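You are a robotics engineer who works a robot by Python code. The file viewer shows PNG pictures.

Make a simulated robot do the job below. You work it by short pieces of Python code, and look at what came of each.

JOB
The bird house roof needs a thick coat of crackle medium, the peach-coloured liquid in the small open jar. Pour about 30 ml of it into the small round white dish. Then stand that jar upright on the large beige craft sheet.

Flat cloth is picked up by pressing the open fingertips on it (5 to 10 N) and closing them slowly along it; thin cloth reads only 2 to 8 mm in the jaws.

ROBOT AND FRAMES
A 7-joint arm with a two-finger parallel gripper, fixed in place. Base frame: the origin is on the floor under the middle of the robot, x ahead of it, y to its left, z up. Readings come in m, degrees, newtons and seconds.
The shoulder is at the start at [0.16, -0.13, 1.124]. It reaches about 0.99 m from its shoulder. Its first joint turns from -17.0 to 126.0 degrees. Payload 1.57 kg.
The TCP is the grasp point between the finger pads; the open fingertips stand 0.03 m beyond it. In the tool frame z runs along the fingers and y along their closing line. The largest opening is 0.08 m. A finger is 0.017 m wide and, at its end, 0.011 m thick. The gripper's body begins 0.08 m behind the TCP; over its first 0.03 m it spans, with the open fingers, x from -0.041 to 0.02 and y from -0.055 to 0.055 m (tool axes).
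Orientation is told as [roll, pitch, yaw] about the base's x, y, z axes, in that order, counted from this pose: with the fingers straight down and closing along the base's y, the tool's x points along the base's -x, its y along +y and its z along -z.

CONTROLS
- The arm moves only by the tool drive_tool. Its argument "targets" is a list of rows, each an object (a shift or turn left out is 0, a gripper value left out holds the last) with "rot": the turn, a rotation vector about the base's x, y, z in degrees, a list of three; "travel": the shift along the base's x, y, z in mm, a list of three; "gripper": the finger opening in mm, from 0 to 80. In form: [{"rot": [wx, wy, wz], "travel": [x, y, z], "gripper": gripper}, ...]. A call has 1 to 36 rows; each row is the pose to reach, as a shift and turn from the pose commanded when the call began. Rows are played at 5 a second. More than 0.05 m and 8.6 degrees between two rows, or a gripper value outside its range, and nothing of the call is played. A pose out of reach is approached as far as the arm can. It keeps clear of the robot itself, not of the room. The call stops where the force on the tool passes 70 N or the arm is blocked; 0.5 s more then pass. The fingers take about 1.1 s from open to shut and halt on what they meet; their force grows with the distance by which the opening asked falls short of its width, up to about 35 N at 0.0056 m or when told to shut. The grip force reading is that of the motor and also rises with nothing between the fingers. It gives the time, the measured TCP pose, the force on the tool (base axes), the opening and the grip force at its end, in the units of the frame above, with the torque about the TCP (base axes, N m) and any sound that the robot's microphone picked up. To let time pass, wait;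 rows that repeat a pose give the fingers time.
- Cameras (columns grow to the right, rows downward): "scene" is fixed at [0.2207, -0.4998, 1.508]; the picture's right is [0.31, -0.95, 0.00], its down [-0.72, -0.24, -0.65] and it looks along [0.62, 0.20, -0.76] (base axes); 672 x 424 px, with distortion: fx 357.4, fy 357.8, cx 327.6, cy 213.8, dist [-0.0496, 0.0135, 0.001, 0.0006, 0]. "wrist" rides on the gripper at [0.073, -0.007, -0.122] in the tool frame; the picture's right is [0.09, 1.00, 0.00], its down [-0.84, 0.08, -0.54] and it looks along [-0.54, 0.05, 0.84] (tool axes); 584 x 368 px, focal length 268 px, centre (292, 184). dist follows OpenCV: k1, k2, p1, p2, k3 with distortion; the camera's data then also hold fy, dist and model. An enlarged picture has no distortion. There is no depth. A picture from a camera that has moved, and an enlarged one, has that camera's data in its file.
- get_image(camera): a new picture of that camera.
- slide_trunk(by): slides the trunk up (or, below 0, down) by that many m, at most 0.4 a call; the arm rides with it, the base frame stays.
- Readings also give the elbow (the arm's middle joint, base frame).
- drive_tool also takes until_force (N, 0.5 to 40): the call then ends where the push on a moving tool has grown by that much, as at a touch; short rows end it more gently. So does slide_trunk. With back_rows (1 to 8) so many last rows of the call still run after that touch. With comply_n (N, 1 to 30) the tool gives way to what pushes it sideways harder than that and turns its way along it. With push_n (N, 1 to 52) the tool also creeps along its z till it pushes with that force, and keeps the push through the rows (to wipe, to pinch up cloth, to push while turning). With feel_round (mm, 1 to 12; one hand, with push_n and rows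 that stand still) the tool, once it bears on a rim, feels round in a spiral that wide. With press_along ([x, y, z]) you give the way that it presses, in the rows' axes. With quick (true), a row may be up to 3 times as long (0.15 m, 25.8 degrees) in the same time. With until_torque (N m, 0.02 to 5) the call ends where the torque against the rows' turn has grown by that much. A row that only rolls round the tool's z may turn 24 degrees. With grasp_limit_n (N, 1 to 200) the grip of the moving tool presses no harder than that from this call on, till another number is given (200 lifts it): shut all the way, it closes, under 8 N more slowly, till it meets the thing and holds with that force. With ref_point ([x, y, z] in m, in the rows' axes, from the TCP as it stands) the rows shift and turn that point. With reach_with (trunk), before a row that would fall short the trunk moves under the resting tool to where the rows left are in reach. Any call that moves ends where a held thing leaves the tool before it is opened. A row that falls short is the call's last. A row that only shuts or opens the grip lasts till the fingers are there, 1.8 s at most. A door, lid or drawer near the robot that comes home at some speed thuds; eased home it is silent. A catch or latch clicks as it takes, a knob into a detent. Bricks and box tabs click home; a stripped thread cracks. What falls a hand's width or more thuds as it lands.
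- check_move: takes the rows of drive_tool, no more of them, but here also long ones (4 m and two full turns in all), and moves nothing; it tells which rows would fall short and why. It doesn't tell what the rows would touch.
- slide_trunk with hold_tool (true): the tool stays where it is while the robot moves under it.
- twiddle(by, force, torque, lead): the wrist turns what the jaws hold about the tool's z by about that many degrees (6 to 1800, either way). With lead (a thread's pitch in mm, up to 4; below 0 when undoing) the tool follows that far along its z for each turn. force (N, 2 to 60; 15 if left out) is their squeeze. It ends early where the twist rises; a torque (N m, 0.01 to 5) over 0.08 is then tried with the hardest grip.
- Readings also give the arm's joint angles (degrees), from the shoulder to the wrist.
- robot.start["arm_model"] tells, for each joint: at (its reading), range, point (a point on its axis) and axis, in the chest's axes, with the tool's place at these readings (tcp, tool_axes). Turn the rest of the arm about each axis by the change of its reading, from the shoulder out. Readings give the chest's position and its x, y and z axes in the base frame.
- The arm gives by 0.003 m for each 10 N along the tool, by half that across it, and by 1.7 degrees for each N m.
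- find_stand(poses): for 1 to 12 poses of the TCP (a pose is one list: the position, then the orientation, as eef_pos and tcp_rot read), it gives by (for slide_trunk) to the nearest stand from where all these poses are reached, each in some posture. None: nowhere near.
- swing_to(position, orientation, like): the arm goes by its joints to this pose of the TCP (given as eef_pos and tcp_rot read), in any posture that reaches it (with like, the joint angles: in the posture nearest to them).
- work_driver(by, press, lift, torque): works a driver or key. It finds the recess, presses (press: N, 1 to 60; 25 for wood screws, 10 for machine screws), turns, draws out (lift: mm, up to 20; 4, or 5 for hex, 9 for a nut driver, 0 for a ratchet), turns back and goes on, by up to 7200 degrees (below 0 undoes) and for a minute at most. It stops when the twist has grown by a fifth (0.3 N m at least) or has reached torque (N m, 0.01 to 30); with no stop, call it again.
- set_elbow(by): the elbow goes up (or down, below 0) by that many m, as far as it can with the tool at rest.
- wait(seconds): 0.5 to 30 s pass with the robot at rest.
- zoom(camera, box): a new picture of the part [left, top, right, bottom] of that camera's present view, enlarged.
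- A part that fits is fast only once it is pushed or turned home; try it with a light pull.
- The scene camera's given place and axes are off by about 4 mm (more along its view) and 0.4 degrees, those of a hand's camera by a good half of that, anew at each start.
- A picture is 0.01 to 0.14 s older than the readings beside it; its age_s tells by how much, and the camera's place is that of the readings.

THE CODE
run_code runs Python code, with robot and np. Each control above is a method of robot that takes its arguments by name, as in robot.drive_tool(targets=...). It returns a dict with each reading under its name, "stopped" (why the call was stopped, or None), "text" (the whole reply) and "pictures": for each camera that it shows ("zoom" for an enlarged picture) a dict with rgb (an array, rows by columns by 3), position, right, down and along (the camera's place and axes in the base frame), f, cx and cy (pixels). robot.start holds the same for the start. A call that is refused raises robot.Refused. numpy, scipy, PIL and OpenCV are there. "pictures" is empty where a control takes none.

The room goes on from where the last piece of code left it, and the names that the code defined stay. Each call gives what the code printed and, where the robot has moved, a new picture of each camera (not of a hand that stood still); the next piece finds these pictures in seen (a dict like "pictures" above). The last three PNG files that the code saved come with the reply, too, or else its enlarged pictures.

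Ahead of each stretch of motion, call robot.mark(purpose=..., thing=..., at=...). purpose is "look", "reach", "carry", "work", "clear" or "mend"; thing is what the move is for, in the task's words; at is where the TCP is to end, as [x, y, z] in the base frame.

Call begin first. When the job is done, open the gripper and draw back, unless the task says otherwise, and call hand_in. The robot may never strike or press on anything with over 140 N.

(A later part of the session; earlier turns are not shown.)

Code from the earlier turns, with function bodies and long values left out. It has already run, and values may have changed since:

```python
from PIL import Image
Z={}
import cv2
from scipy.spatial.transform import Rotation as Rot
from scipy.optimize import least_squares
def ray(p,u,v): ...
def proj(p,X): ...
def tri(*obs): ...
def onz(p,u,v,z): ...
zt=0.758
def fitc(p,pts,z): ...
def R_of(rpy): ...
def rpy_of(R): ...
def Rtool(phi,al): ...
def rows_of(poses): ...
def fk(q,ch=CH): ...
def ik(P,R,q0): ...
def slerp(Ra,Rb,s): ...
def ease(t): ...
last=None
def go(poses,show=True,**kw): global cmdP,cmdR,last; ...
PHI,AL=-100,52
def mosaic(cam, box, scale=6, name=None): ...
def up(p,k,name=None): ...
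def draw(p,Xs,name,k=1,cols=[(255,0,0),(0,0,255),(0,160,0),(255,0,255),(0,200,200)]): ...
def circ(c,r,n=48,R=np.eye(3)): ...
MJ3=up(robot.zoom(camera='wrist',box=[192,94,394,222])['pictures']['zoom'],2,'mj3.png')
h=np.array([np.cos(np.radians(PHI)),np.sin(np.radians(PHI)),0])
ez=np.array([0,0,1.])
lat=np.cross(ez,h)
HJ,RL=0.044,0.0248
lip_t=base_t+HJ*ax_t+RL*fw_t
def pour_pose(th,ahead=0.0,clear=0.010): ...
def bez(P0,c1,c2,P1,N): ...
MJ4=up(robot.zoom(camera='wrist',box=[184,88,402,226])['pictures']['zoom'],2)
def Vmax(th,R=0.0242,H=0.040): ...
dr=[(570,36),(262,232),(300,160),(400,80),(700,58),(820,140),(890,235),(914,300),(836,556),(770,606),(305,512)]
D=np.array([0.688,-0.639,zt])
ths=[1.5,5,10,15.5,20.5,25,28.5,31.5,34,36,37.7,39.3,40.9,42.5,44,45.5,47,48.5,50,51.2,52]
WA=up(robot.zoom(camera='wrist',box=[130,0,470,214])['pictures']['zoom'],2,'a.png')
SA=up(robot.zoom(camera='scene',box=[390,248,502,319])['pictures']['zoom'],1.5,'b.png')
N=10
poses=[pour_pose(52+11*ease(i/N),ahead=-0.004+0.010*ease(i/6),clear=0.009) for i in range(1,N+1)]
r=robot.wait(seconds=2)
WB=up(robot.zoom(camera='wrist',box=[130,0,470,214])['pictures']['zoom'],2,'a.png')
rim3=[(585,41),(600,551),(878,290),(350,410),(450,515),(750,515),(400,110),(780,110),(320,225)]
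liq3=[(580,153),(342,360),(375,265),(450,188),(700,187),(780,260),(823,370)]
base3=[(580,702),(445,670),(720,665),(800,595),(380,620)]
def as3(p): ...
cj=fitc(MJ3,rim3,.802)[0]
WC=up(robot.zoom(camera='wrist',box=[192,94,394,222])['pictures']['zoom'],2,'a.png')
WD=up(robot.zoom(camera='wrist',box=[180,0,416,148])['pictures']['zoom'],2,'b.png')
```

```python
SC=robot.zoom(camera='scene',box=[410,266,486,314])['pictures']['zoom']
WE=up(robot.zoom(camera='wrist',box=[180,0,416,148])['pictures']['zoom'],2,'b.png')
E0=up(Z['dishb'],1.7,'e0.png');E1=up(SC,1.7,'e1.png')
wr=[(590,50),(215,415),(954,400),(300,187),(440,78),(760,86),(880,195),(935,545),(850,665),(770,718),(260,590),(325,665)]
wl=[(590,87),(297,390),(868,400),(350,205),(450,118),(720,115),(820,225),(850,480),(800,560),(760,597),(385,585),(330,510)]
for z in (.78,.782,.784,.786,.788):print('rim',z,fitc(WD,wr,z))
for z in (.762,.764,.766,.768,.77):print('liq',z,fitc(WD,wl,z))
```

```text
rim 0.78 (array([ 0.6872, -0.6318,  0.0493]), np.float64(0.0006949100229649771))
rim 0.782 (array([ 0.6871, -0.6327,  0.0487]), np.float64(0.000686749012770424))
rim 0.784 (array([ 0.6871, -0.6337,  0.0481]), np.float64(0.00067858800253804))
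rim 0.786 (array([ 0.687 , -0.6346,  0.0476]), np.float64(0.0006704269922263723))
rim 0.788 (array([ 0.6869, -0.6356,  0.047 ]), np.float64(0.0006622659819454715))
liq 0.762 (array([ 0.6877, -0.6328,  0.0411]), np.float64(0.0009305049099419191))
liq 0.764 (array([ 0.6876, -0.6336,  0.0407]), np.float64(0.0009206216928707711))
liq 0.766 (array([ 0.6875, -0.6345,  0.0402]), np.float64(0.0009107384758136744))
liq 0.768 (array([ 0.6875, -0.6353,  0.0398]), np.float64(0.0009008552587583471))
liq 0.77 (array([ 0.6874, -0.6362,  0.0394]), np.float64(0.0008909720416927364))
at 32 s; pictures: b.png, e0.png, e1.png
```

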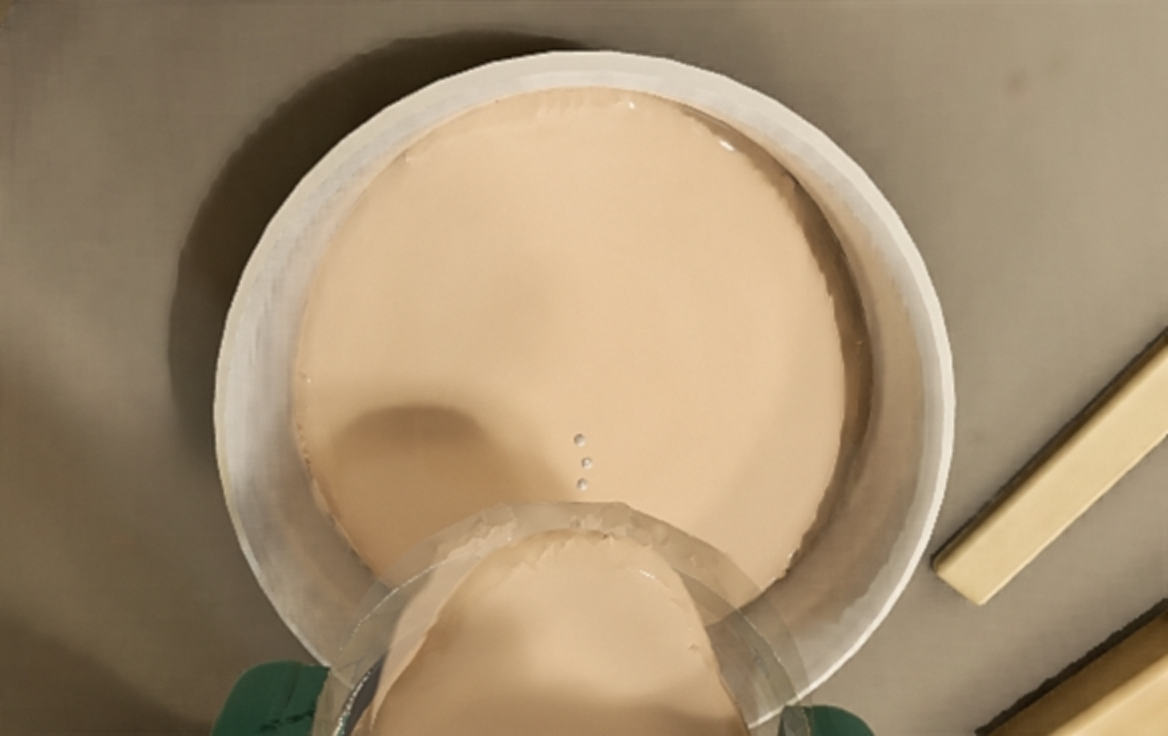

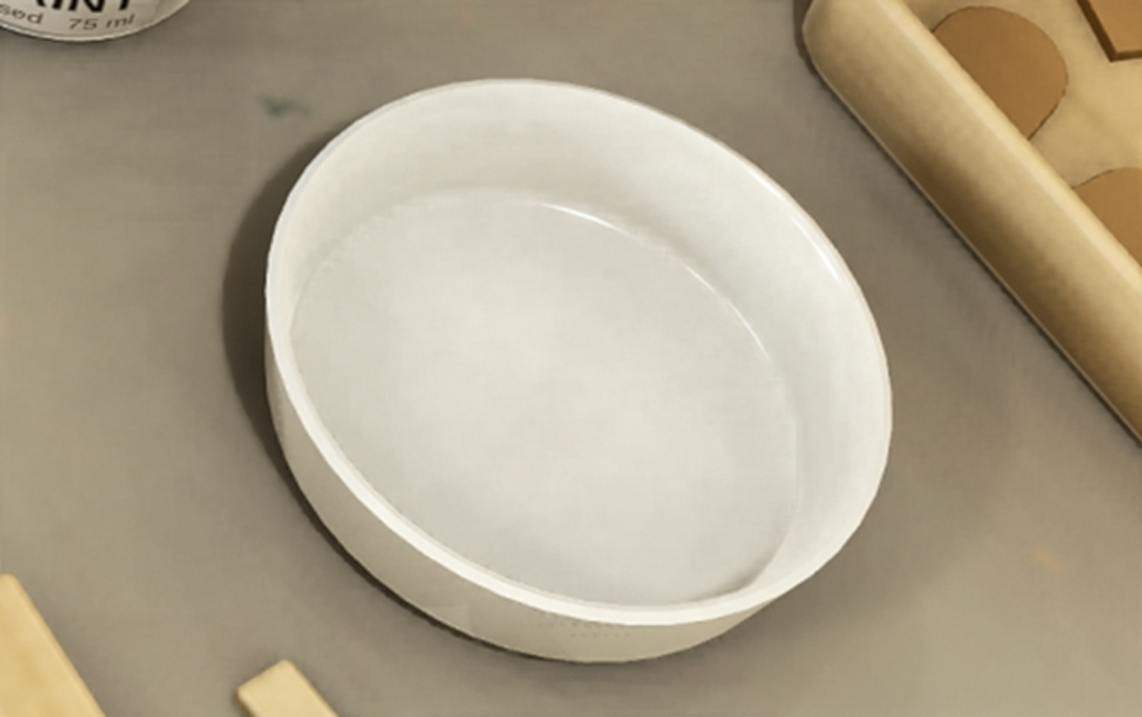

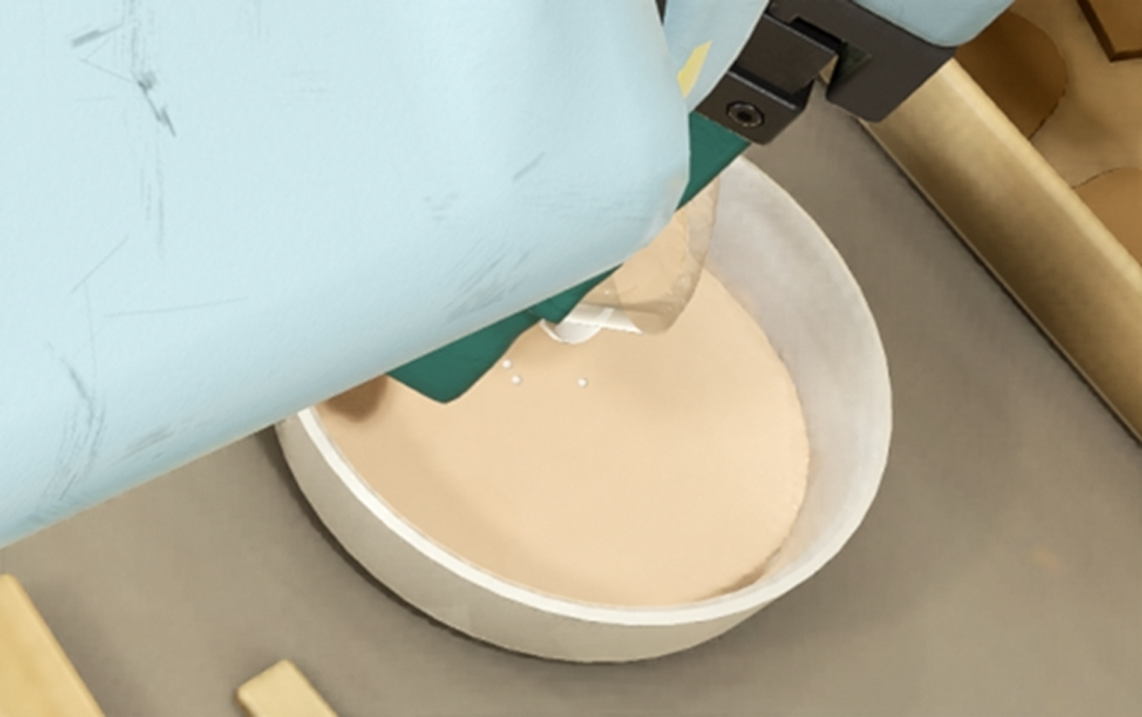

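```python
SC2=robot.zoom(camera='scene',box=[410,266,486,314])['pictures']['zoom']
WF=up(robot.zoom(camera='wrist',box=[180,0,416,148])['pictures']['zoom'],2,'b.png')
WG=up(robot.zoom(camera='wrist',box=[192,94,394,222])['pictures']['zoom'],2,'c.png')
def stretch(im,lo_,hi_): return np.clip((im.astype(float)-lo_)/(hi_-lo_)*255,0,255).astype(np.uint8)
a=up(Z['dishb'],3)['rgb'][330:1200,1000:1620];b=up(SC2,3)['rgb'][330:1200,1000:1620]
Image.fromarray(np.hstack([stretch(a,180,245),stretch(b,140,245)])).save('a.png')
```

```text
at 33 s; pictures: b.png, c.png, a.png
```

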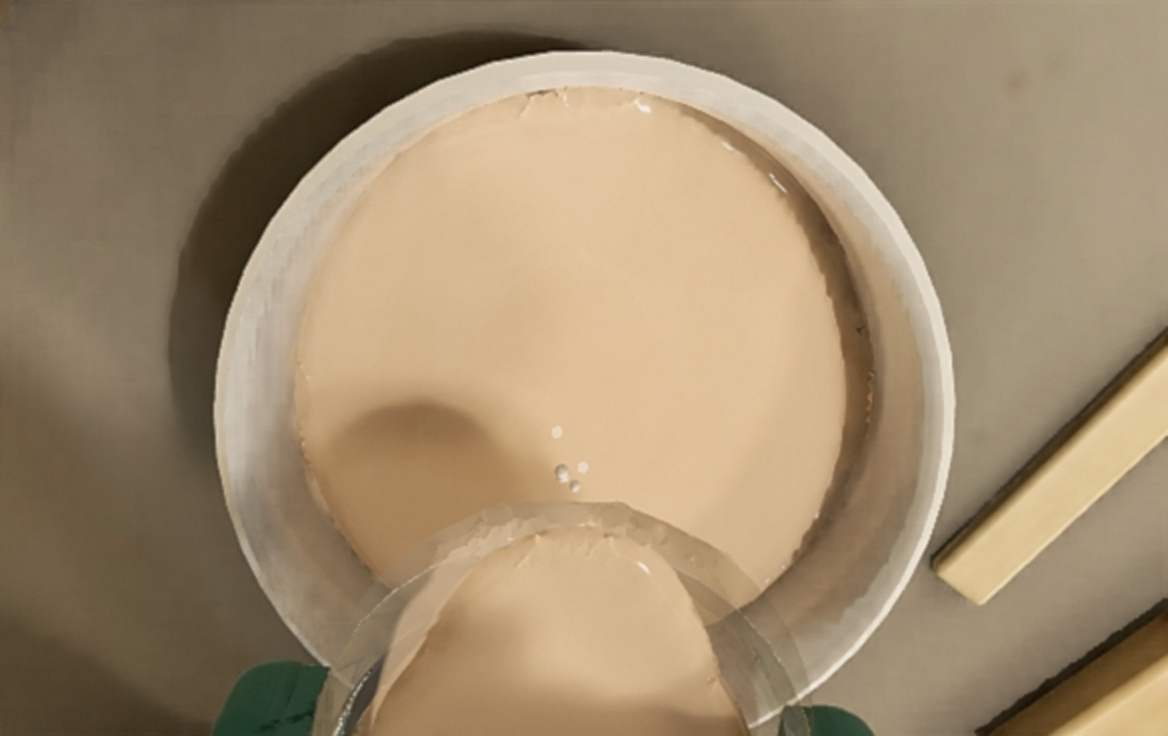

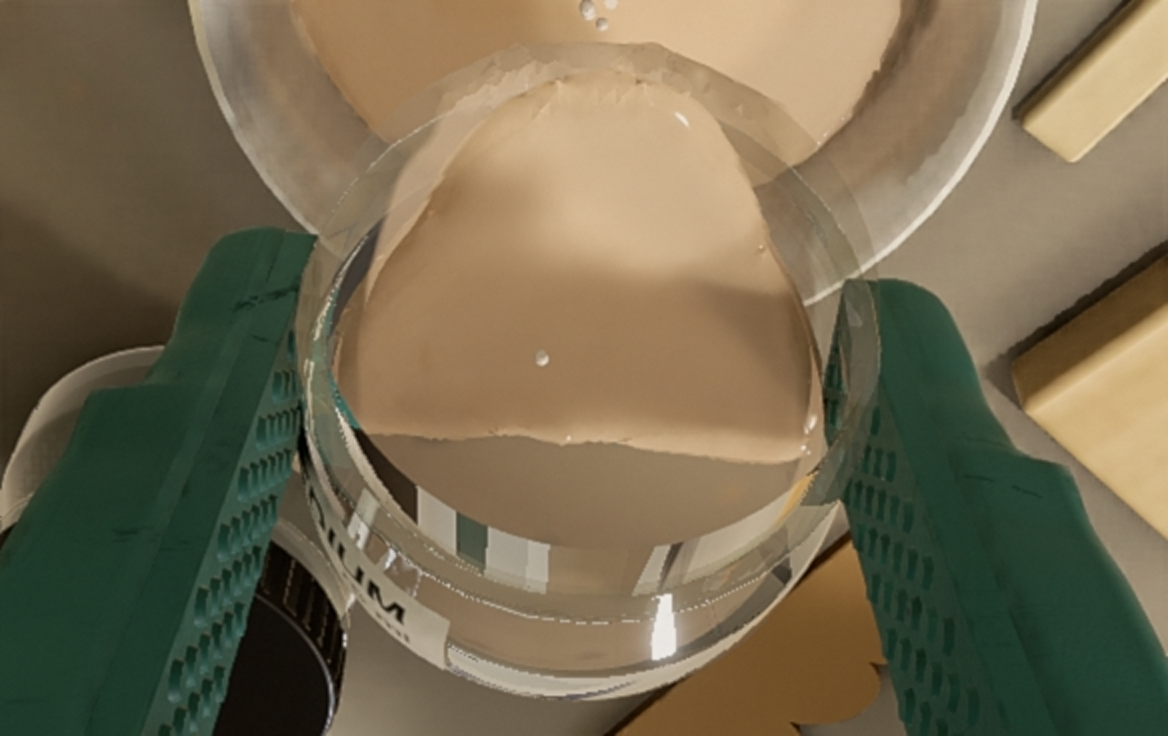

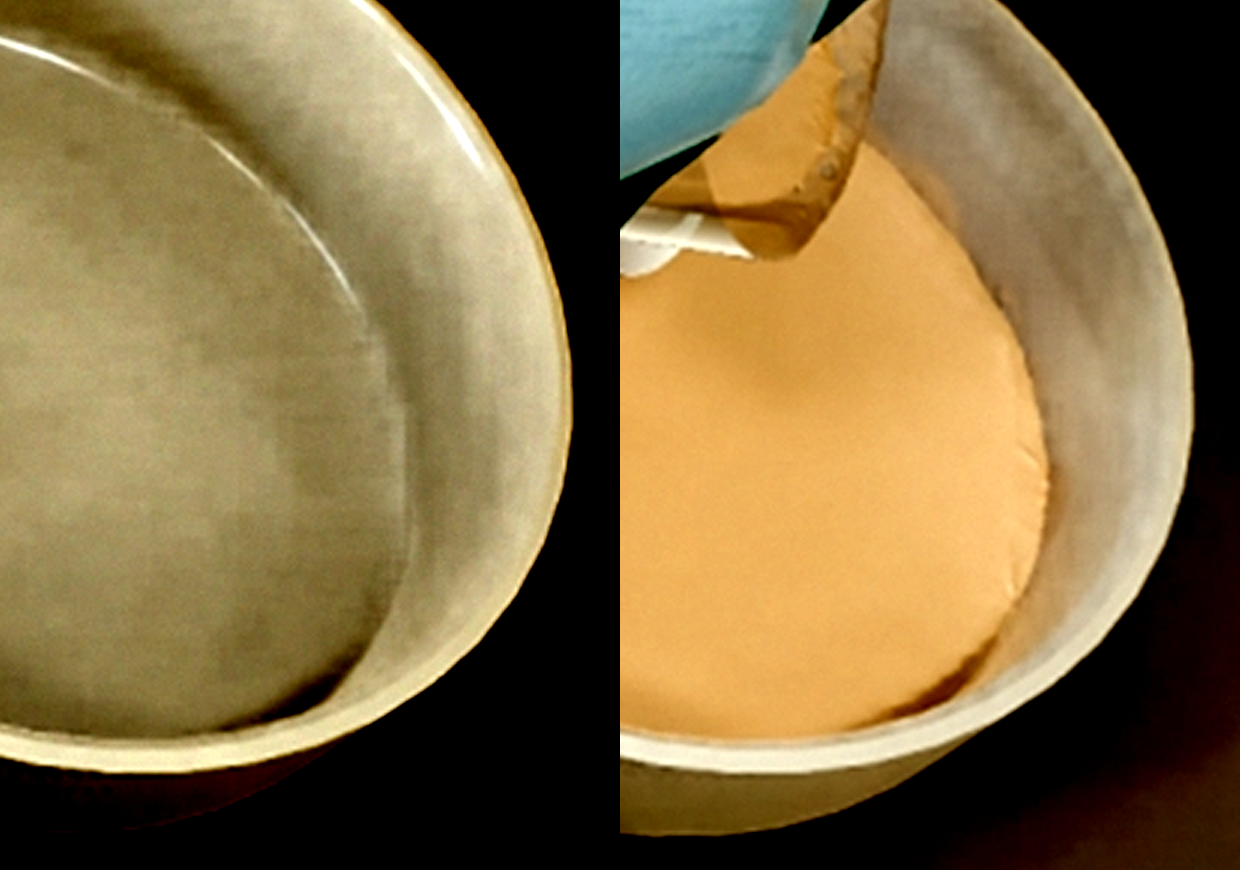

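```python
Oj=np.array([*cj[:2],zt]);Bj=np.c_[h,lat,ez]
def jray(p,u,v):
    o,d=ray(as3(p),u,v);return Bj.T@(o-Oj)*1000,Bj.T@d
def onplane(p,u,v,th,x0,hb=3.5):
    o,d=jray(p,u,v);t=np.radians(th);n=np.array([-np.sin(t),0,np.cos(t)])
    s=(np.array([x0,0,hb])-o)@n/(d@n);return o+s*d
o,d=jray(WG,580,445);x0=(o+d*(3.5-o[2])/d[2])[0];print('x0',x0)
for uv in [(805,462),(822,420),(816,345),(803,310),(790,285),(765,240),(750,175),(722,122),(690,90),(600,80),(520,95),(470,145),(430,208),(385,262),(368,300),(345,345),(333,380)]:
    X=onplane(WG,*uv,62.7,x0);print(uv,'h %.1f r %.1f y %.1f'%(X[2],np.hypot(X[0],X[1]),X[1]))
WH=up(robot.zoom(camera='wrist',box=[180,0,416,148])['pictures']['zoom'],2,'b.png')
up(Z['w2'],2,'c.png');up(Z['jar2b'],1.6,'a.png');
```

```text
x0 0.7583933076701754
(805, 462) h 3.6 r 27.1 y -27.1
(822, 420) h 9.3 r 28.0 y -27.7
(816, 345) h 18.3 r 26.4 y -25.0
(803, 310) h 22.2 r 25.0 y -22.8
(790, 285) h 24.8 r 23.9 y -20.8
(765, 240) h 29.4 r 22.4 y -17.3
(750, 175) h 35.8 r 22.7 y -14.6
(722, 122) h 40.6 r 22.7 y -11.0
(690, 90) h 43.3 r 22.6 y -7.5
(600, 80) h 43.4 r 21.4 y 1.0
(520, 95) h 41.4 r 22.0 y 8.3
(470, 145) h 36.3 r 21.8 y 12.8
(430, 208) h 29.7 r 21.8 y 16.5
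(385, 262) h 23.5 r 23.7 y 20.9
(368, 300) h 19.1 r 24.3 y 22.6
(345, 345) h 13.7 r 25.8 y 25.1
(333, 380) h 9.3 r 26.8 y 26.5
at 33 s; pictures: b.png, c.png, a.png
```

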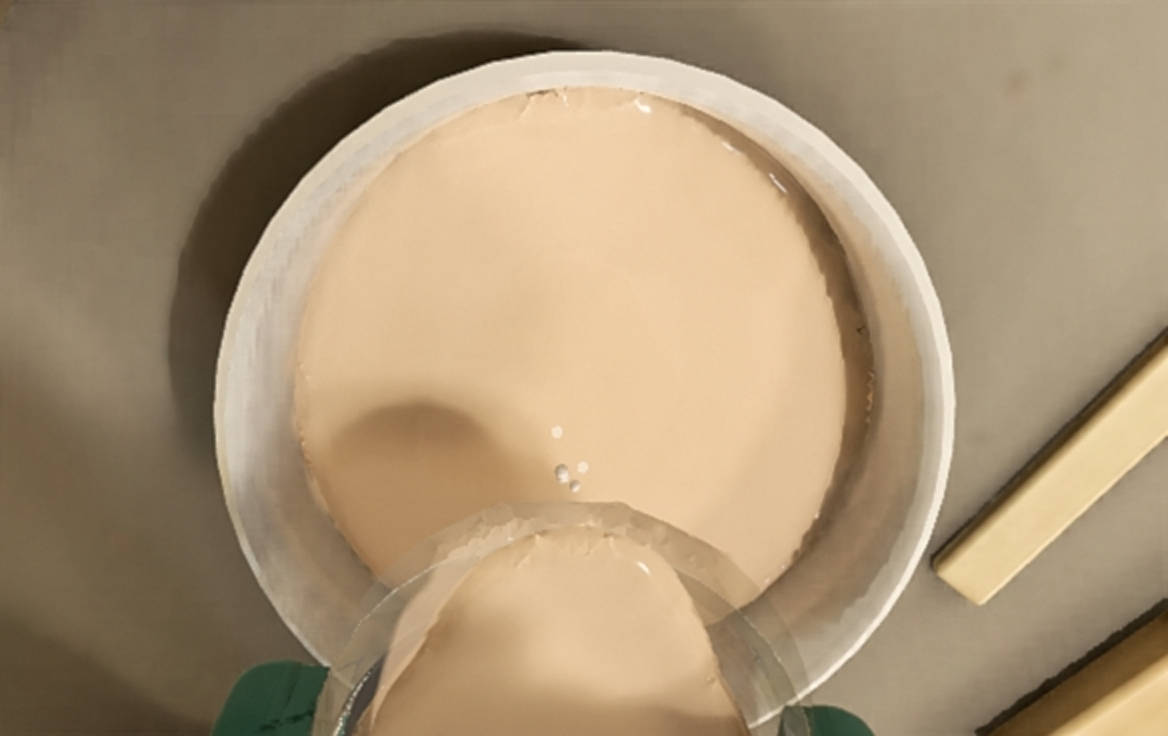

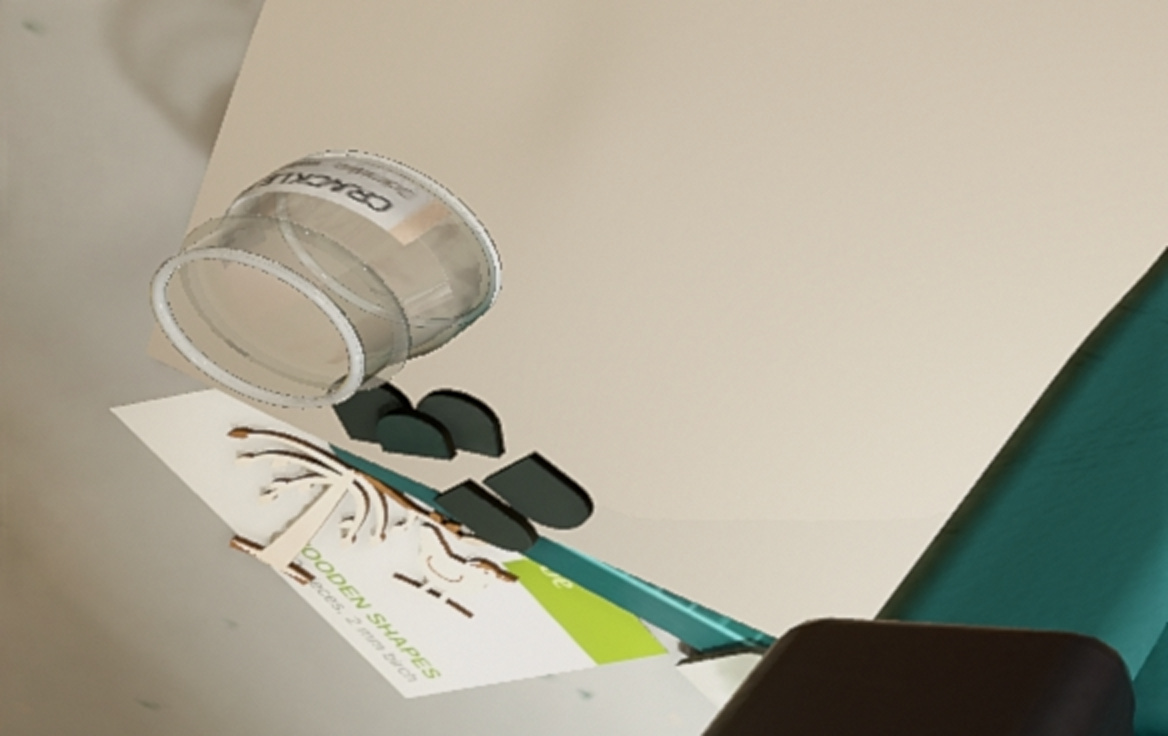

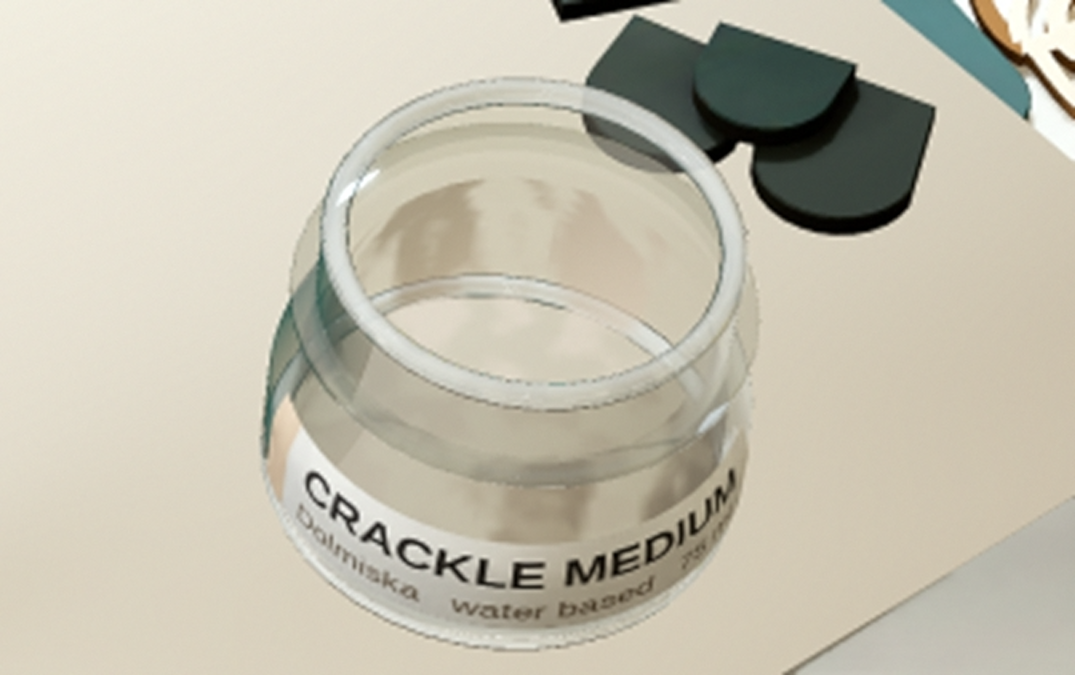

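```python
SC3=up(robot.zoom(camera='scene',box=[410,266,486,314])['pictures']['zoom'],1.7,'a.png')
WI=up(robot.zoom(camera='wrist',box=[100,0,500,252])['pictures']['zoom'],2,'b.png')
Image.fromarray(stretch(E0['rgb'],165,250)).save('c.png')
```

```text
at 33 s; pictures: a.png, b.png, c.png
```

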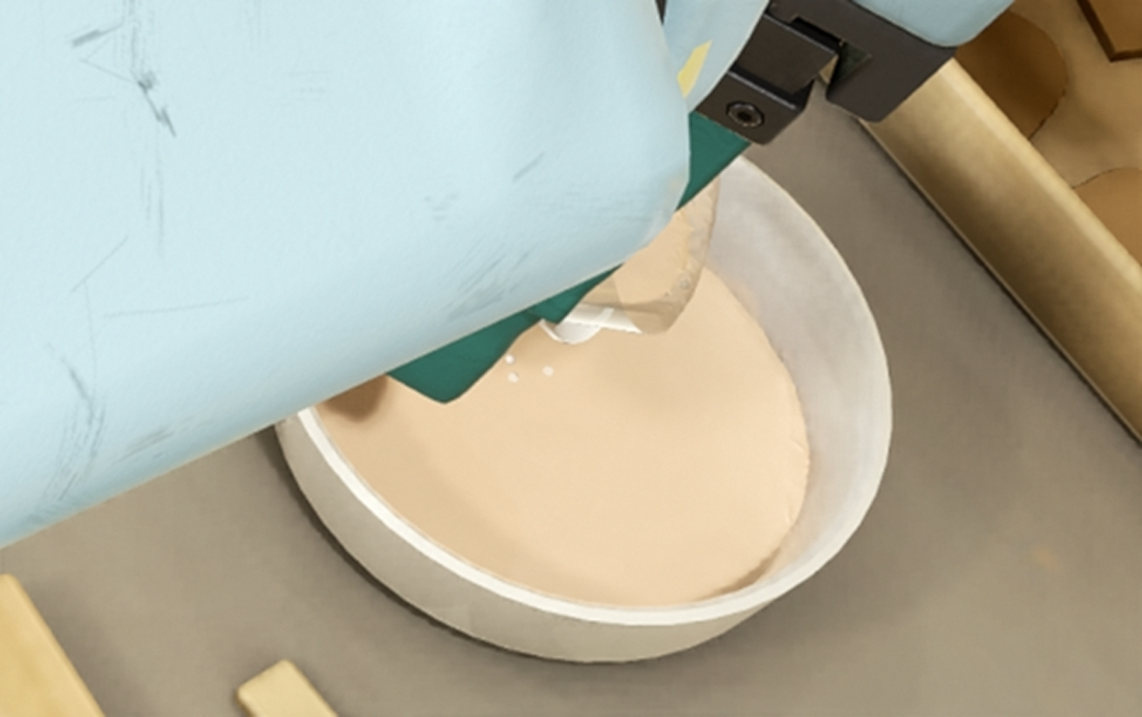

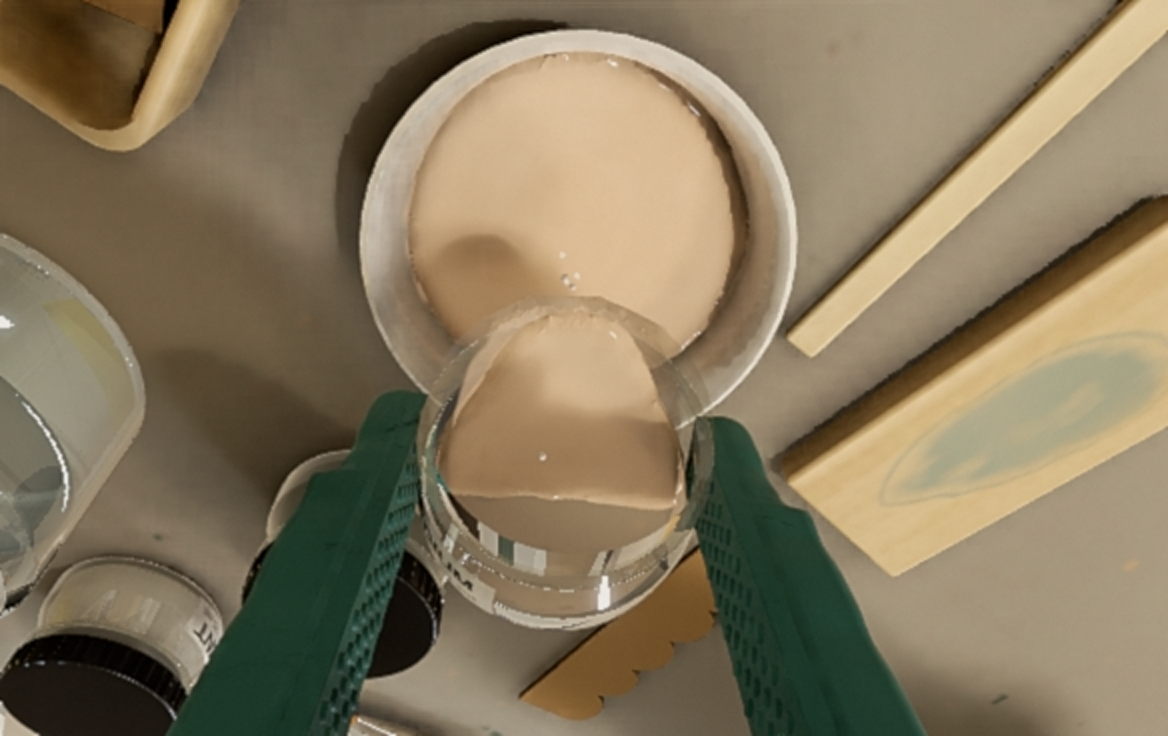

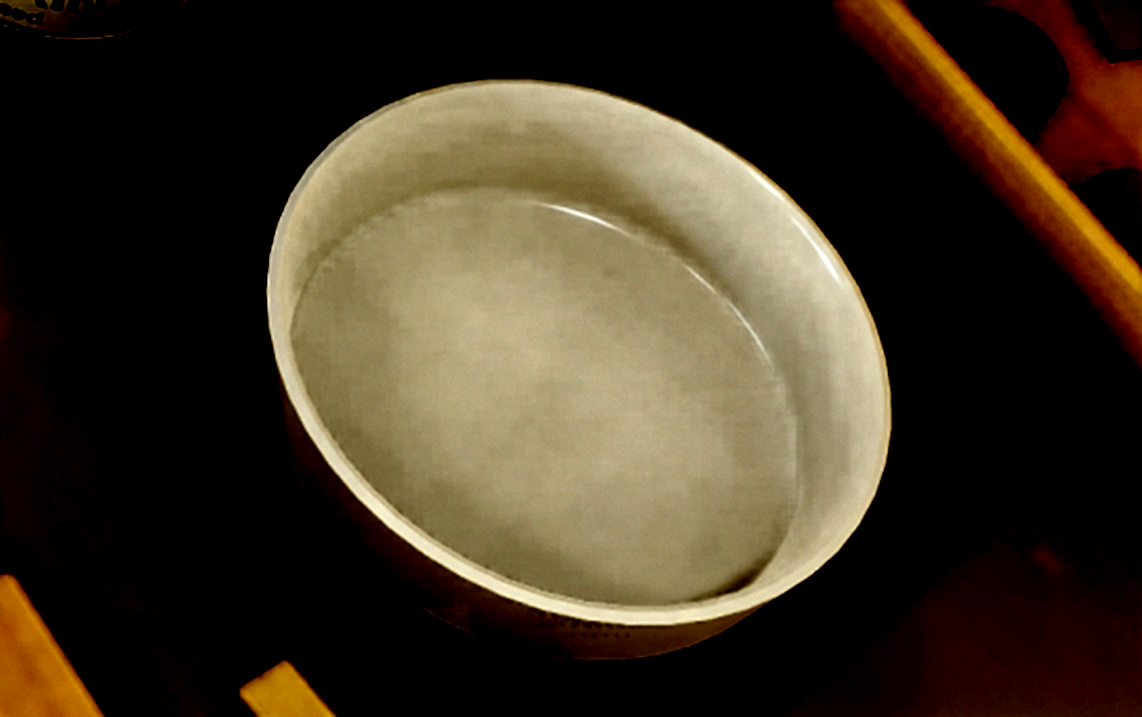

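```python
from scipy.ndimage import map_coordinates,gaussian_filter
def edge_pts(p,c,rad,z,angs,span=0.002,ch=None,sign=0):
    im=p['rgb'].astype(float);im=gaussian_filter(im.mean(2) if ch is None else ch(im),1.2);out=[]
    for a in np.radians(angs):
        rr=np.linspace(rad-span,rad+span,81);uv=proj(p,np.c_[c[0]+rr*np.cos(a),c[1]+rr*np.sin(a),z+0*rr])
        gq=np.gradient(map_coordinates(im,[uv[:,1],uv[:,0]],order=1))
        k=np.argmax(np.abs(gq) if sign==0 else sign*gq);out.append(uv[k])
    return np.array(out)
s_r=edge_pts(E0,[0.6838,-0.6377],0.0468,0.782,np.arange(0,360,10),0.0012,sign=-1)
w_r=edge_pts(WH,[0.6871,-0.6327],0.0487,0.782,np.arange(140,385,8),0.0012,sign=-1)
s_f=[(292,340),(325,266),(385,212),(470,192),(560,208),(620,231),(700,278),(750,330),(785,390),(797,450),(792,520),(760,570)]
s_b=[(600,660),(500,645),(420,605),(340,530),(700,648),(285,450)]
prs=[((E0,1045,558),(WH,1017,80)),((E0,287,661),(WH,933,567)),((E0,239,690),(WH,979,603)),((Z['dish'],165,314),(WI,789,480)),((Z['dish'],72,355),(WI,894,575)),((Z['dish'],134,297),(WI,521,696)),((Z['st'],376,237),(WI,1131,566)),((Z['st'],269,168),(WI,999,698))]
bub=[((548,371),(557,432)),((514,377),(583,467)),((510,358),(562,474))]
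def corr(p,a):
    o=dict(p);Rr=Rot.from_rotvec(a[3:6]).as_matrix();o['position']=p['position']+a[:3]
    for k in('right','down','along'):o[k]=Rr@p[k]
    return o
def res(a):
    out=[];c=a[6:8]
    out+=[np.linalg.norm(onz(E0,*uv,a[8])[:2]-c)-a[9] for uv in s_r]
    wq=corr(WH,a);out+=[np.linalg.norm(onz(wq,*uv,a[8])[:2]-c)-a[9] for uv in w_r]
    for i,(s,w) in enumerate(prs):
        o1,d1=ray(*s);o2,d2=ray(corr(w[0],a),*w[1:]);n=np.cross(d1,d2);out.append((o1-o2)@n/np.linalg.norm(n))
        if i in(0,6,7): out.append(tri(s,(corr(w[0],a),*w[1:]))[0][2]-zt)
    return np.r_[np.array(out)*1000/0.3,a[:3]/0.006,a[3:6]/0.01]
sol=least_squares(res,[0,0,0,0,0,0,.684,-.638,.782,.047],loss='soft_l1',x_scale=1e-3);A=sol.x;print(A,np.abs(sol.fun).max(),np.std(sol.fun))
for s,w in prs: print(tri(s,(corr(w[0],A),*w[1:])))
for s,w in bub: print('bubble',tri((SC3,*s),(corr(WH,A),*w)))
def conc(p,pts,c,z0=.765):
    s=least_squares(lambda b:[(np.linalg.norm(onz(p,*uv,b[0])[:2]-c)-b[1])*1000 for uv in pts],[z0,.04],x_scale=1e-3);return s.x,np.abs(s.fun).max()
print('floor',conc(E0,s_f,A[6:8]));print('base',conc(E0,s_b,A[6:8]))
print('liq wrist',conc(corr(WH,A),wl,A[6:8]))
s_l=[(708,268),(745,308),(785,365),(803,420),(808,460),(800,512)]
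for z in (.762,.764,.766,.768):
    print(z,np.array([np.linalg.norm(onz(SC3,*uv,z)[:2]-A[6:8]) for uv in s_l]),np.array([np.linalg.norm(onz(corr(WH,A),*uv,z)[:2]-A[6:8]) for uv in wl]))
```

```text
[ 0.0023 -0.0085 -0.0106  0.0325  0.0178  0.008   0.6858 -0.6383  0.7786  0.0473] 311.3096147465438 40.928411905851014
(array([ 0.6474, -0.6938,  0.8203]), [np.float64(0.004014839692797047), np.float64(0.00401483969279708)])
(array([ 0.632 , -0.6064,  0.754 ]), [np.float64(9.458850414754761e-05), np.float64(9.458850414749733e-05)])
(array([ 0.6242, -0.5999,  0.7552]), [np.float64(2.1803721594013205e-05), np.float64(2.180372159406803e-05)])
(array([ 0.6269, -0.5621,  0.7629]), [np.float64(3.718932695355213e-05), np.float64(3.7189326953545705e-05)])
(array([ 0.5871, -0.519 ,  0.7651]), [np.float64(0.00011196005706110826), np.float64(0.00011196005706126178)])
(array([ 0.6695, -0.5351,  0.7891]), [np.float64(0.04669644221198152), np.float64(0.04669644221198162)])
(array([ 0.5012, -0.5067,  0.7561]), [np.float64(0.0001346803394771901), np.float64(0.00013468033947716237)])
(array([ 0.5223, -0.4292,  0.7581]), [np.float64(6.117837245010314e-05), np.float64(6.117837245003696e-05)])
bubble (array([ 0.6891, -0.6375,  0.7632]), [np.float64(0.0001741239489957961), np.float64(0.00017412394899583597)])
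bubble (array([ 0.6859, -0.6324,  0.764 ]), [np.float64(0.00012331054187838126), np.float64(0.00012331054187852516)])
bubble (array([ 0.689 , -0.6315,  0.764 ]), [np.float64(2.0207582336435585e-05), np.float64(2.0207582336443926e-05)])
floor (array([0.7556, 0.0395]), np.float64(1.0401066354640762))
base (array([0.7608, 0.0443]), np.float64(0.8460860439914106))
liq wrist (array([0.7612, 0.0398]), np.float64(1.0753945461646277))
0.762 [0.0377 0.0377 0.0388 0.0392 0.0397 0.0401] [0.0402 0.039  0.0394 0.04   0.0404 0.0406 0.0388 0.0397 0.0398 0.0397 0.0394 0.0389]
0.764 [0.0363 0.0365 0.0378 0.0385 0.0392 0.0399] [0.0407 0.0387 0.039  0.0402 0.0408 0.0409 0.0389 0.039  0.0388 0.0386 0.0384 0.0382]
0.766 [0.035  0.0353 0.0369 0.0378 0.0388 0.0398] [0.0412 0.0385 0.0386 0.0404 0.0412 0.0413 0.0391 0.0383 0.0378 0.0374 0.0374 0.0375]
0.768 [0.0337 0.0342 0.036  0.0372 0.0383 0.0397] [0.0417 0.0382 0.0382 0.0407 0.0416 0.0417 0.0392 0.0377 0.0368 0.0363 0.0364 0.0369]
at 33 s; pictures: none, as the robot has not moved
```

```python
prs=[((E0,287,661),(WH,933,567)),((E0,239,690),(WH,979,603)),((Z['dish'],165,314),(WI,789,480)),((Z['dish'],72,355),(WI,894,575)),((Z['lids'],622,142),(WI,521,696)),((Z['st'],376,237),(WI,1131,566)),((Z['st'],269,168),(WI,999,698))]
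def res(a):
    out=[];c=a[6:8]
    out+=[np.linalg.norm(onz(E0,*uv,a[8])[:2]-c)-a[9] for uv in s_r]
    wq=corr(WH,a);out+=[np.linalg.norm(onz(wq,*uv,a[8])[:2]-c)-a[9] for uv in w_r]
    for i,(s,w) in enumerate(prs):
        o1,d1=ray(*s);o2,d2=ray(corr(w[0],a),*w[1:]);n=np.cross(d1,d2);out.append((o1-o2)@n/np.linalg.norm(n))
        if i in(5,6): out.append((tri(s,(corr(w[0],a),*w[1:]))[0][2]-zt)*.5)
        if i in(0,1,4): out.append((tri(s,(corr(w[0],a),*w[1:]))[0][2]-zt-.002)*.5)
    return np.r_[np.array(out)*1000/0.3,a[:3]/0.005,a[3:6]/0.008]
sol=least_squares(res,[0,0,0,0,0,0,.684,-.638,.782,.047],x_scale=1e-3);A=sol.x;print(A,np.abs(sol.fun).max(),np.std(sol.fun))
print((sol.fun*.3).round(2))
for s,w in prs: print(tri(s,(corr(w[0],A),*w[1:])))
for s,w in bub: print('bubble',tri((SC3,*s),(corr(WH,A),*w)))
print('floor',conc(E0,s_f,A[6:8]));print('base',conc(E0,s_b,A[6:8]))
print('liq wrist',conc(corr(WH,A),wl,A[6:8]))
def pol(p,pts,z):
    out=[]
    for uv in pts:
        d=onz(p,*uv,z)[:2]-A[6:8];out.append((int(np.degrees(np.arctan2(d[1],d[0]))),round(float(np.linalg.norm(d))*1000,1)))
    return sorted(out)
for z in (.759,.761,.763,.765,.767):
    print(z,'\n sl',pol(SC3,s_l,z),'\n wl',pol(corr(WH,A),wl,z),'\n sf',pol(E0,s_f,z))
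```

```text
[-0.004  -0.0017 -0.0029  0.0016  0.0099 -0.0032  0.6818 -0.6371  0.7849  0.0469] 2.144963751050296 0.5914040707594035
[-0.01 -0.05  0.02  0.14  0.05  0.14  0.2   0.14  0.14  0.2   0.14  0.03  0.01 -0.16 -0.14 -0.11 -0.23 -0.23 -0.07 -0.23 -0.12 -0.09  0.6  -0.
  0.12  0.06  0.1   0.16  0.15  0.09  0.08  0.    0.01 -0.01 -0.64 -0.59  0.05  0.07  0.09  0.08  0.02 -0.01  0.06 -0.01 -0.05 -0.08 -0.08 -0.08
 -0.12 -0.07 -0.04 -0.06  0.03  0.05  0.07  0.08  0.1   0.12  0.1   0.06  0.02  0.03 -0.03 -0.12 -0.06 -0.05 -0.05 -0.01 -0.27  0.07  0.28  0.26
 -0.13 -0.13  0.21 -0.39  0.02  0.38 -0.22 -0.24 -0.1  -0.17  0.06  0.37 -0.12]
(array([ 0.6289, -0.6056,  0.7595]), [np.float64(4.761865315192077e-06), np.float64(4.761865315060411e-06)])
(array([ 0.6213, -0.5992,  0.7606]), [np.float64(3.667777052150419e-05), np.float64(3.667777052158654e-05)])
(array([ 0.6244, -0.5618,  0.7673]), [np.float64(0.0001283606395465729), np.float64(0.00012836063954673217)])
(array([ 0.5856, -0.5189,  0.768 ]), [np.float64(6.274220222397336e-05), np.float64(6.274220222406729e-05)])
(array([ 0.7182, -0.4497,  0.7604]), [np.float64(6.423843935732654e-05), np.float64(6.423843935733491e-05)])
(array([ 0.5008, -0.5064,  0.758 ]), [np.float64(0.0001926823948814726), np.float64(0.00019268239488154785)])
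(array([ 0.5224, -0.4292,  0.7576]), [np.float64(0.00018772356631497616), np.float64(0.00018772356631506338)])
bubble (array([ 0.6852, -0.6364,  0.7692]), [np.float64(4.17203480230802e-05), np.float64(4.172034802304292e-05)])
bubble (array([ 0.682 , -0.6314,  0.7699]), [np.float64(3.20420235013784e-07), np.float64(3.2042023501228686e-07)])
bubble (array([ 0.6851, -0.6305,  0.7699]), [np.float64(0.00010563278399592945), np.float64(0.00010563278399584811)])
floor (array([0.7622, 0.0391]), np.float64(1.0334888115088732))
base (array([0.7673, 0.0439]), np.float64(0.8454439447858619))
liq wrist (array([0.7661, 0.0396]), np.float64(1.0261493487824929))
0.759 
 sl [(-93, 41.2), (-80, 42.2), (-71, 42.6), (-58, 43.3), (-43, 43.3), (-32, 43.7)] 
 wl [(-148, 38.3), (-120, 39.0), (-95, 38.2), (-69, 38.7), (-44, 39.3), (-5, 40.7), (20, 42.1), (39, 43.4), (126, 43.5), (138, 43.2), (157, 42.3), (174, 41.0)] 
 sf [(-112, 38.8), (-96, 40.3), (-78, 40.7), (-63, 41.5), (-48, 41.4), (-33, 41.2), (-13, 40.3), (0, 40.4), (20, 41.3), (41, 40.8), (62, 39.1), (85, 38.2)]
0.761 
 sl [(-95, 40.8), (-82, 41.5), (-72, 41.8), (-59, 42.3), (-44, 42.0), (-33, 42.4)] 
 wl [(-147, 38.4), (-119, 39.3), (-95, 38.6), (-69, 39.0), (-44, 39.4), (-6, 40.3), (19, 41.3), (38, 42.4), (127, 42.4), (139, 42.2), (158, 41.6), (175, 40.6)] 
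 sf [(-114, 38.9), (-98, 39.9), (-80, 40.0), (-65, 40.5), (-49, 40.2), (-33, 39.9), (-13, 38.9), (0, 39.1), (21, 40.2), (42, 40.1), (64, 38.8), (87, 38.4)]
0.763 
 sl [(-97, 40.5), (-83, 40.9), (-74, 41.0), (-60, 41.2), (-45, 40.8), (-33, 41.0)] 
 wl [(-146, 38.4), (-119, 39.6), (-95, 39.0), (-70, 39.4), (-45, 39.6), (-8, 39.9), (17, 40.5), (38, 41.4), (128, 41.3), (139, 41.2), (159, 40.9), (176, 40.1)] 
 sf [(-115, 39.0), (-100, 39.7), (-81, 39.3), (-66, 39.5), (-50, 39.1), (-34, 38.6), (-13, 37.5), (1, 37.7), (22, 39.1), (44, 39.3), (66, 38.5), (89, 38.6)]
0.765 
 sl [(-99, 40.2), (-85, 40.3), (-75, 40.2), (-62, 40.2), (-46, 39.5), (-34, 39.7)] 
 wl [(-145, 38.5), (-118, 39.9), (-95, 39.4), (-70, 39.7), (-46, 39.7), (-9, 39.6), (16, 39.8), (37, 40.4), (129, 40.3), (140, 40.3), (160, 40.2), (177, 39.7)] 
 sf [(-117, 39.1), (-101, 39.4), (-83, 38.7), (-68, 38.6), (-51, 37.9), (-35, 37.2), (-13, 36.1), (1, 36.4), (23, 38.0), (45, 38.6), (68, 38.3), (91, 38.9)]
0.767 
 sl [(-100, 39.9), (-87, 39.7), (-77, 39.4), (-63, 39.2), (-47, 38.3), (-35, 38.3)] 
 wl [(-144, 38.6), (-118, 40.3), (-95, 39.8), (-70, 40.1), (-47, 39.9), (-10, 39.2), (15, 39.1), (36, 39.4), (129, 39.2), (141, 39.4), (162, 39.5), (178, 39.3)] 
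 sf [(-119, 39.2), (-103, 39.2), (-85, 38.1), (-69, 37.7), (-52, 36.7), (-35, 35.9), (-13, 34.7), (2, 35.1), (24, 36.9), (47, 37.9), (70, 38.1), (93, 39.2)]
at 33 s; pictures: none, as the robot has not moved
```

```python
# shadows in the dish
wq=corr(WH,A)
sh_out=[(470,31),(400,40),(330,72),(250,137),(195,220),(171,300),(178,385),(560,42)]
print('outer shadow',fitc(wq,sh_out,zt))
P=np.array([onz(wq,*uv,zt)[:2] for uv in sh_out])
so=least_squares(lambda c:np.linalg.norm(P-c,axis=1)-.0474,A[6:8]).x;Lv=(so-A[6:8])/(A[8]-.001-zt);print('light',Lv)
def shadow_z(p,angs,z0,rin):
    c=A[6:8]+Lv*(A[8]-.0005-z0)
    pts=edge_pts(p,c,rin,z0,angs,0.0022,sign=-1)
    out=[]
    for uv in pts:
        out.append(least_squares(lambda z:(np.linalg.norm(onz(p,*uv,z[0])[:2]-A[6:8]-Lv*(A[8]-.0005-z[0]))-rin)*1e3,[z0]).x[0])
    return np.array(out),pts
la=np.degrees(np.arctan2(-Lv[1],-Lv[0]));angs=la+np.arange(-30,31,10)
zz,pp=shadow_z(wq,angs,.767,.0452);print('liquid',zz,pp.round(0).tolist())
a_r=[(330,255),(835,250),(370,105),(440,30),(740,35),(805,130),(810,370),(740,455),(365,385),(415,447)]
def alignrim(p,pts):
    f=lambda t:np.r_[[(np.linalg.norm(onz(corr(p,np.r_[A[:3]+t,A[3:6]]),*uv,A[8])[:2]-A[6:8])-A[9])*1e3 for uv in pts],t*10]
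    t=least_squares(f,np.zeros(3),x_scale=1e-3).x;return corr(p,np.r_[A[:3]+t,A[3:6]]),t
wa,t=alignrim(WA,a_r);wa,t=alignrim(WA,edge_pts(wa,A[6:8],A[9],A[8],np.r_[np.arange(140,235,8),np.arange(300,385,8)],.001,sign=-1));print(t)
zz,pp=shadow_z(wa,angs,.762,.0452);print('floor',zz,pp.round(0).tolist())
print('floor edge',conc(wa,[(440,116),(480,78),(530,52),(590,43),(650,52),(768,230),(393,235)],A[6:8]))
# twin jar
T=up(Z['jar2b'],1.6)
tr=[(525,76),(320,225),(748,265),(545,409),(370,338),(680,372),(390,112),(665,122),(450,393),(735,320)]
c2,e=fitc(T,tr,.8);print('twin rim',c2,e)
print('inner',conc(T,[(525,103),(347,225),(722,260),(545,384),(400,338),(660,352),(420,123),(640,135)],c2[:2],.8))
print('base',conc(T,[(520,650),(400,628),(300,565),(262,470),(640,625),(720,555),(490,273)],c2[:2]))
print('floor',conc(T,[(372,322),(420,301),(490,297),(560,305),(620,328),(665,362)],c2[:2]))
draw(T,[circ([*c2[:2],.8],c2[2]),circ([*c2[:2],.761],.029),circ([*c2[:2],.761],.0265)],'a.png')
up(SA,1)['rgb'].shape
Image.fromarray(cv2.resize(SA['rgb'][60:420,270:630],None,fx=2.6,fy=2.6,interpolation=cv2.INTER_CUBIC)).save('b.png')
```

```text
outer shadow (array([ 0.6947, -0.6366,  0.0454]), np.float64(0.000502657895953107))
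light [0.4518 0.0944]
liquid [0.765  0.7654 0.7652 0.7645 0.7639 0.7642 0.7663] [[821.0, 503.0], [839.0, 453.0], [845.0, 399.0], [840.0, 343.0], [825.0, 288.0], [804.0, 232.0], [773.0, 176.0]]
[-0.0004 -0.     -0.0014]
floor [0.761  0.7605 0.7601 0.7601 0.7604 0.7607 0.7615] [[732.0, 328.0], [739.0, 291.0], [741.0, 253.0], [738.0, 213.0], [729.0, 174.0], [712.0, 135.0], [690.0, 99.0]]
floor edge (array([0.7642, 0.0386]), np.float64(0.8791316240576372))
twin rim [ 0.8838 -0.374   0.0259] 0.000999142741951637
inner (array([0.7999, 0.0223]), np.float64(0.5317624311496281))
base (array([0.7619, 0.0302]), np.float64(1.732114749149815))
floor (array([0.7629, 0.0256]), np.float64(1.2408124656410162))
at 33 s; pictures: a.png, b.png
```

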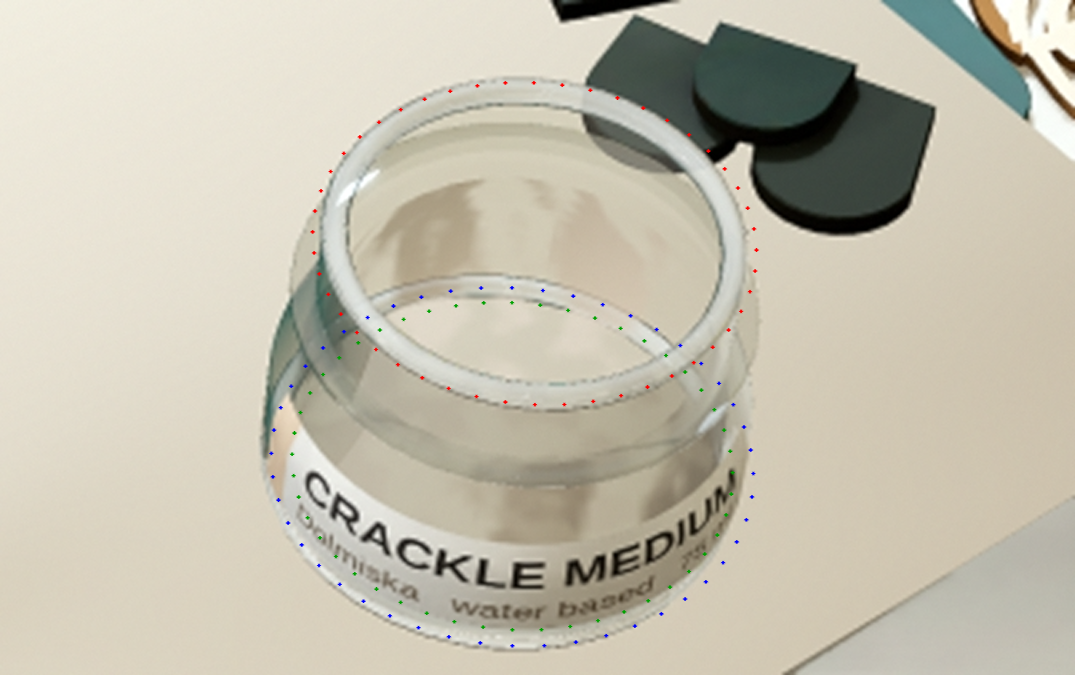

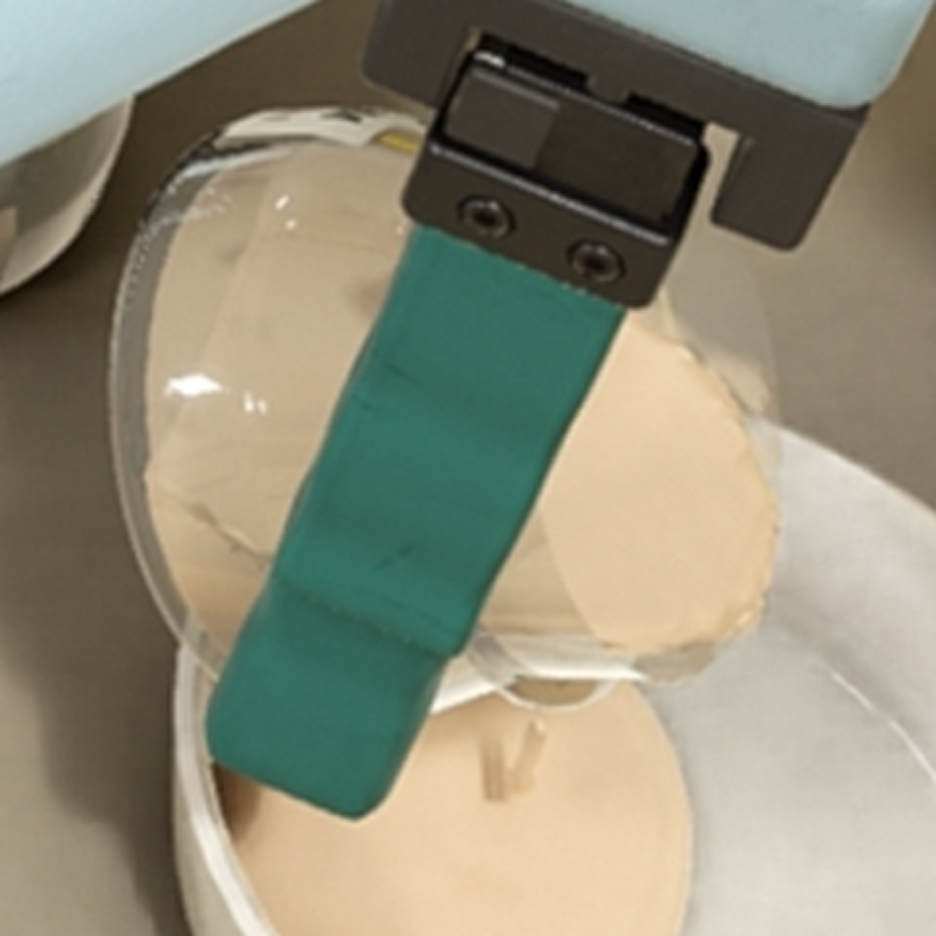

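```python
prof_h=[5,13,18,22,25,29,44];prof_r=[27.2,27.2,26,24.7,23.8,22.3,22.1]
def Vrem(th,xl=20.3):
    hh=np.linspace(5,44,400);rr=np.interp(hh,prof_h,prof_r);x=np.clip(xl-(44-hh)/np.tan(np.radians(th)),-rr,rr)
    return float(np.trapezoid(rr**2*np.arccos(x/rr)-x*np.sqrt(rr**2-x**2),hh)/1000)
def Vlev(l):
    hh=np.linspace(5,l,400);return float(np.trapezoid(np.pi*np.interp(hh,prof_h,prof_r)**2,hh)/1000)
print(Vlev(25),[(t,round(Vrem(t),1)) for t in (62.7,68,70,71,72,73,74)])
def pour_pose2(th,phi,ahead=0.0,clear=0.009):
    R=Rtool(phi,AL-th);t=np.radians(th)
    lip=D+ahead*h+ez*(0.024+clear+HJ*np.cos(t)+0.004*np.sin(t))
    return lip-R@lip_t,R
q=np.array(last['joint angles'])
for phi in (-100,-108,-115):
    N=10
    poses=[pour_pose2(63+9.5*ease(i/N),-100+(phi+100)*ease(i/N),0.006-0.005*ease(i/N),0.009+0.002*ease(i/N)) for i in range(1,N+1)]
    print(phi,robot.check_move(targets=rows_of(poses+[pour_pose2(75,phi,0.001,.011)]))['text'],ik(*poses[-1],q))
```

```text
43.33060121813362 [(62.7, 19.4), (68, 15.4), (70, 14.1), (71, 13.4), (72, 12.7), (73, 12.1), (74, 11.5)]
-100 would fall short: row 11 (row 11: the arm is stretched; short by 0.004 m and 3.0 degrees; no clear posture reaches the last pose from here; it does with the tool turned by [-5.0, -27.0, -12.0] degrees about the base axes; with reach_with the robot looks for a place from which the rows are in reach) (array([  51.3492,   90.8967,   42.1355,   12.0519,  -25.9283,   90.7773, -124.391 ]), np.float64(3.455285734071395))
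-108 every row is in reach (array([  53.4307,   89.0092,   42.0872,   17.6615,  -24.5148,   86.5695, -115.9732]), np.float64(0.1259404339625158))
-115 every row is in reach (array([  56.5738,   85.6211,   41.5797,   27.2271,  -23.2227,   79.6678, -107.8081]), np.float64(0.02104652241260275))
at 33 s; pictures: scene, wrist
```

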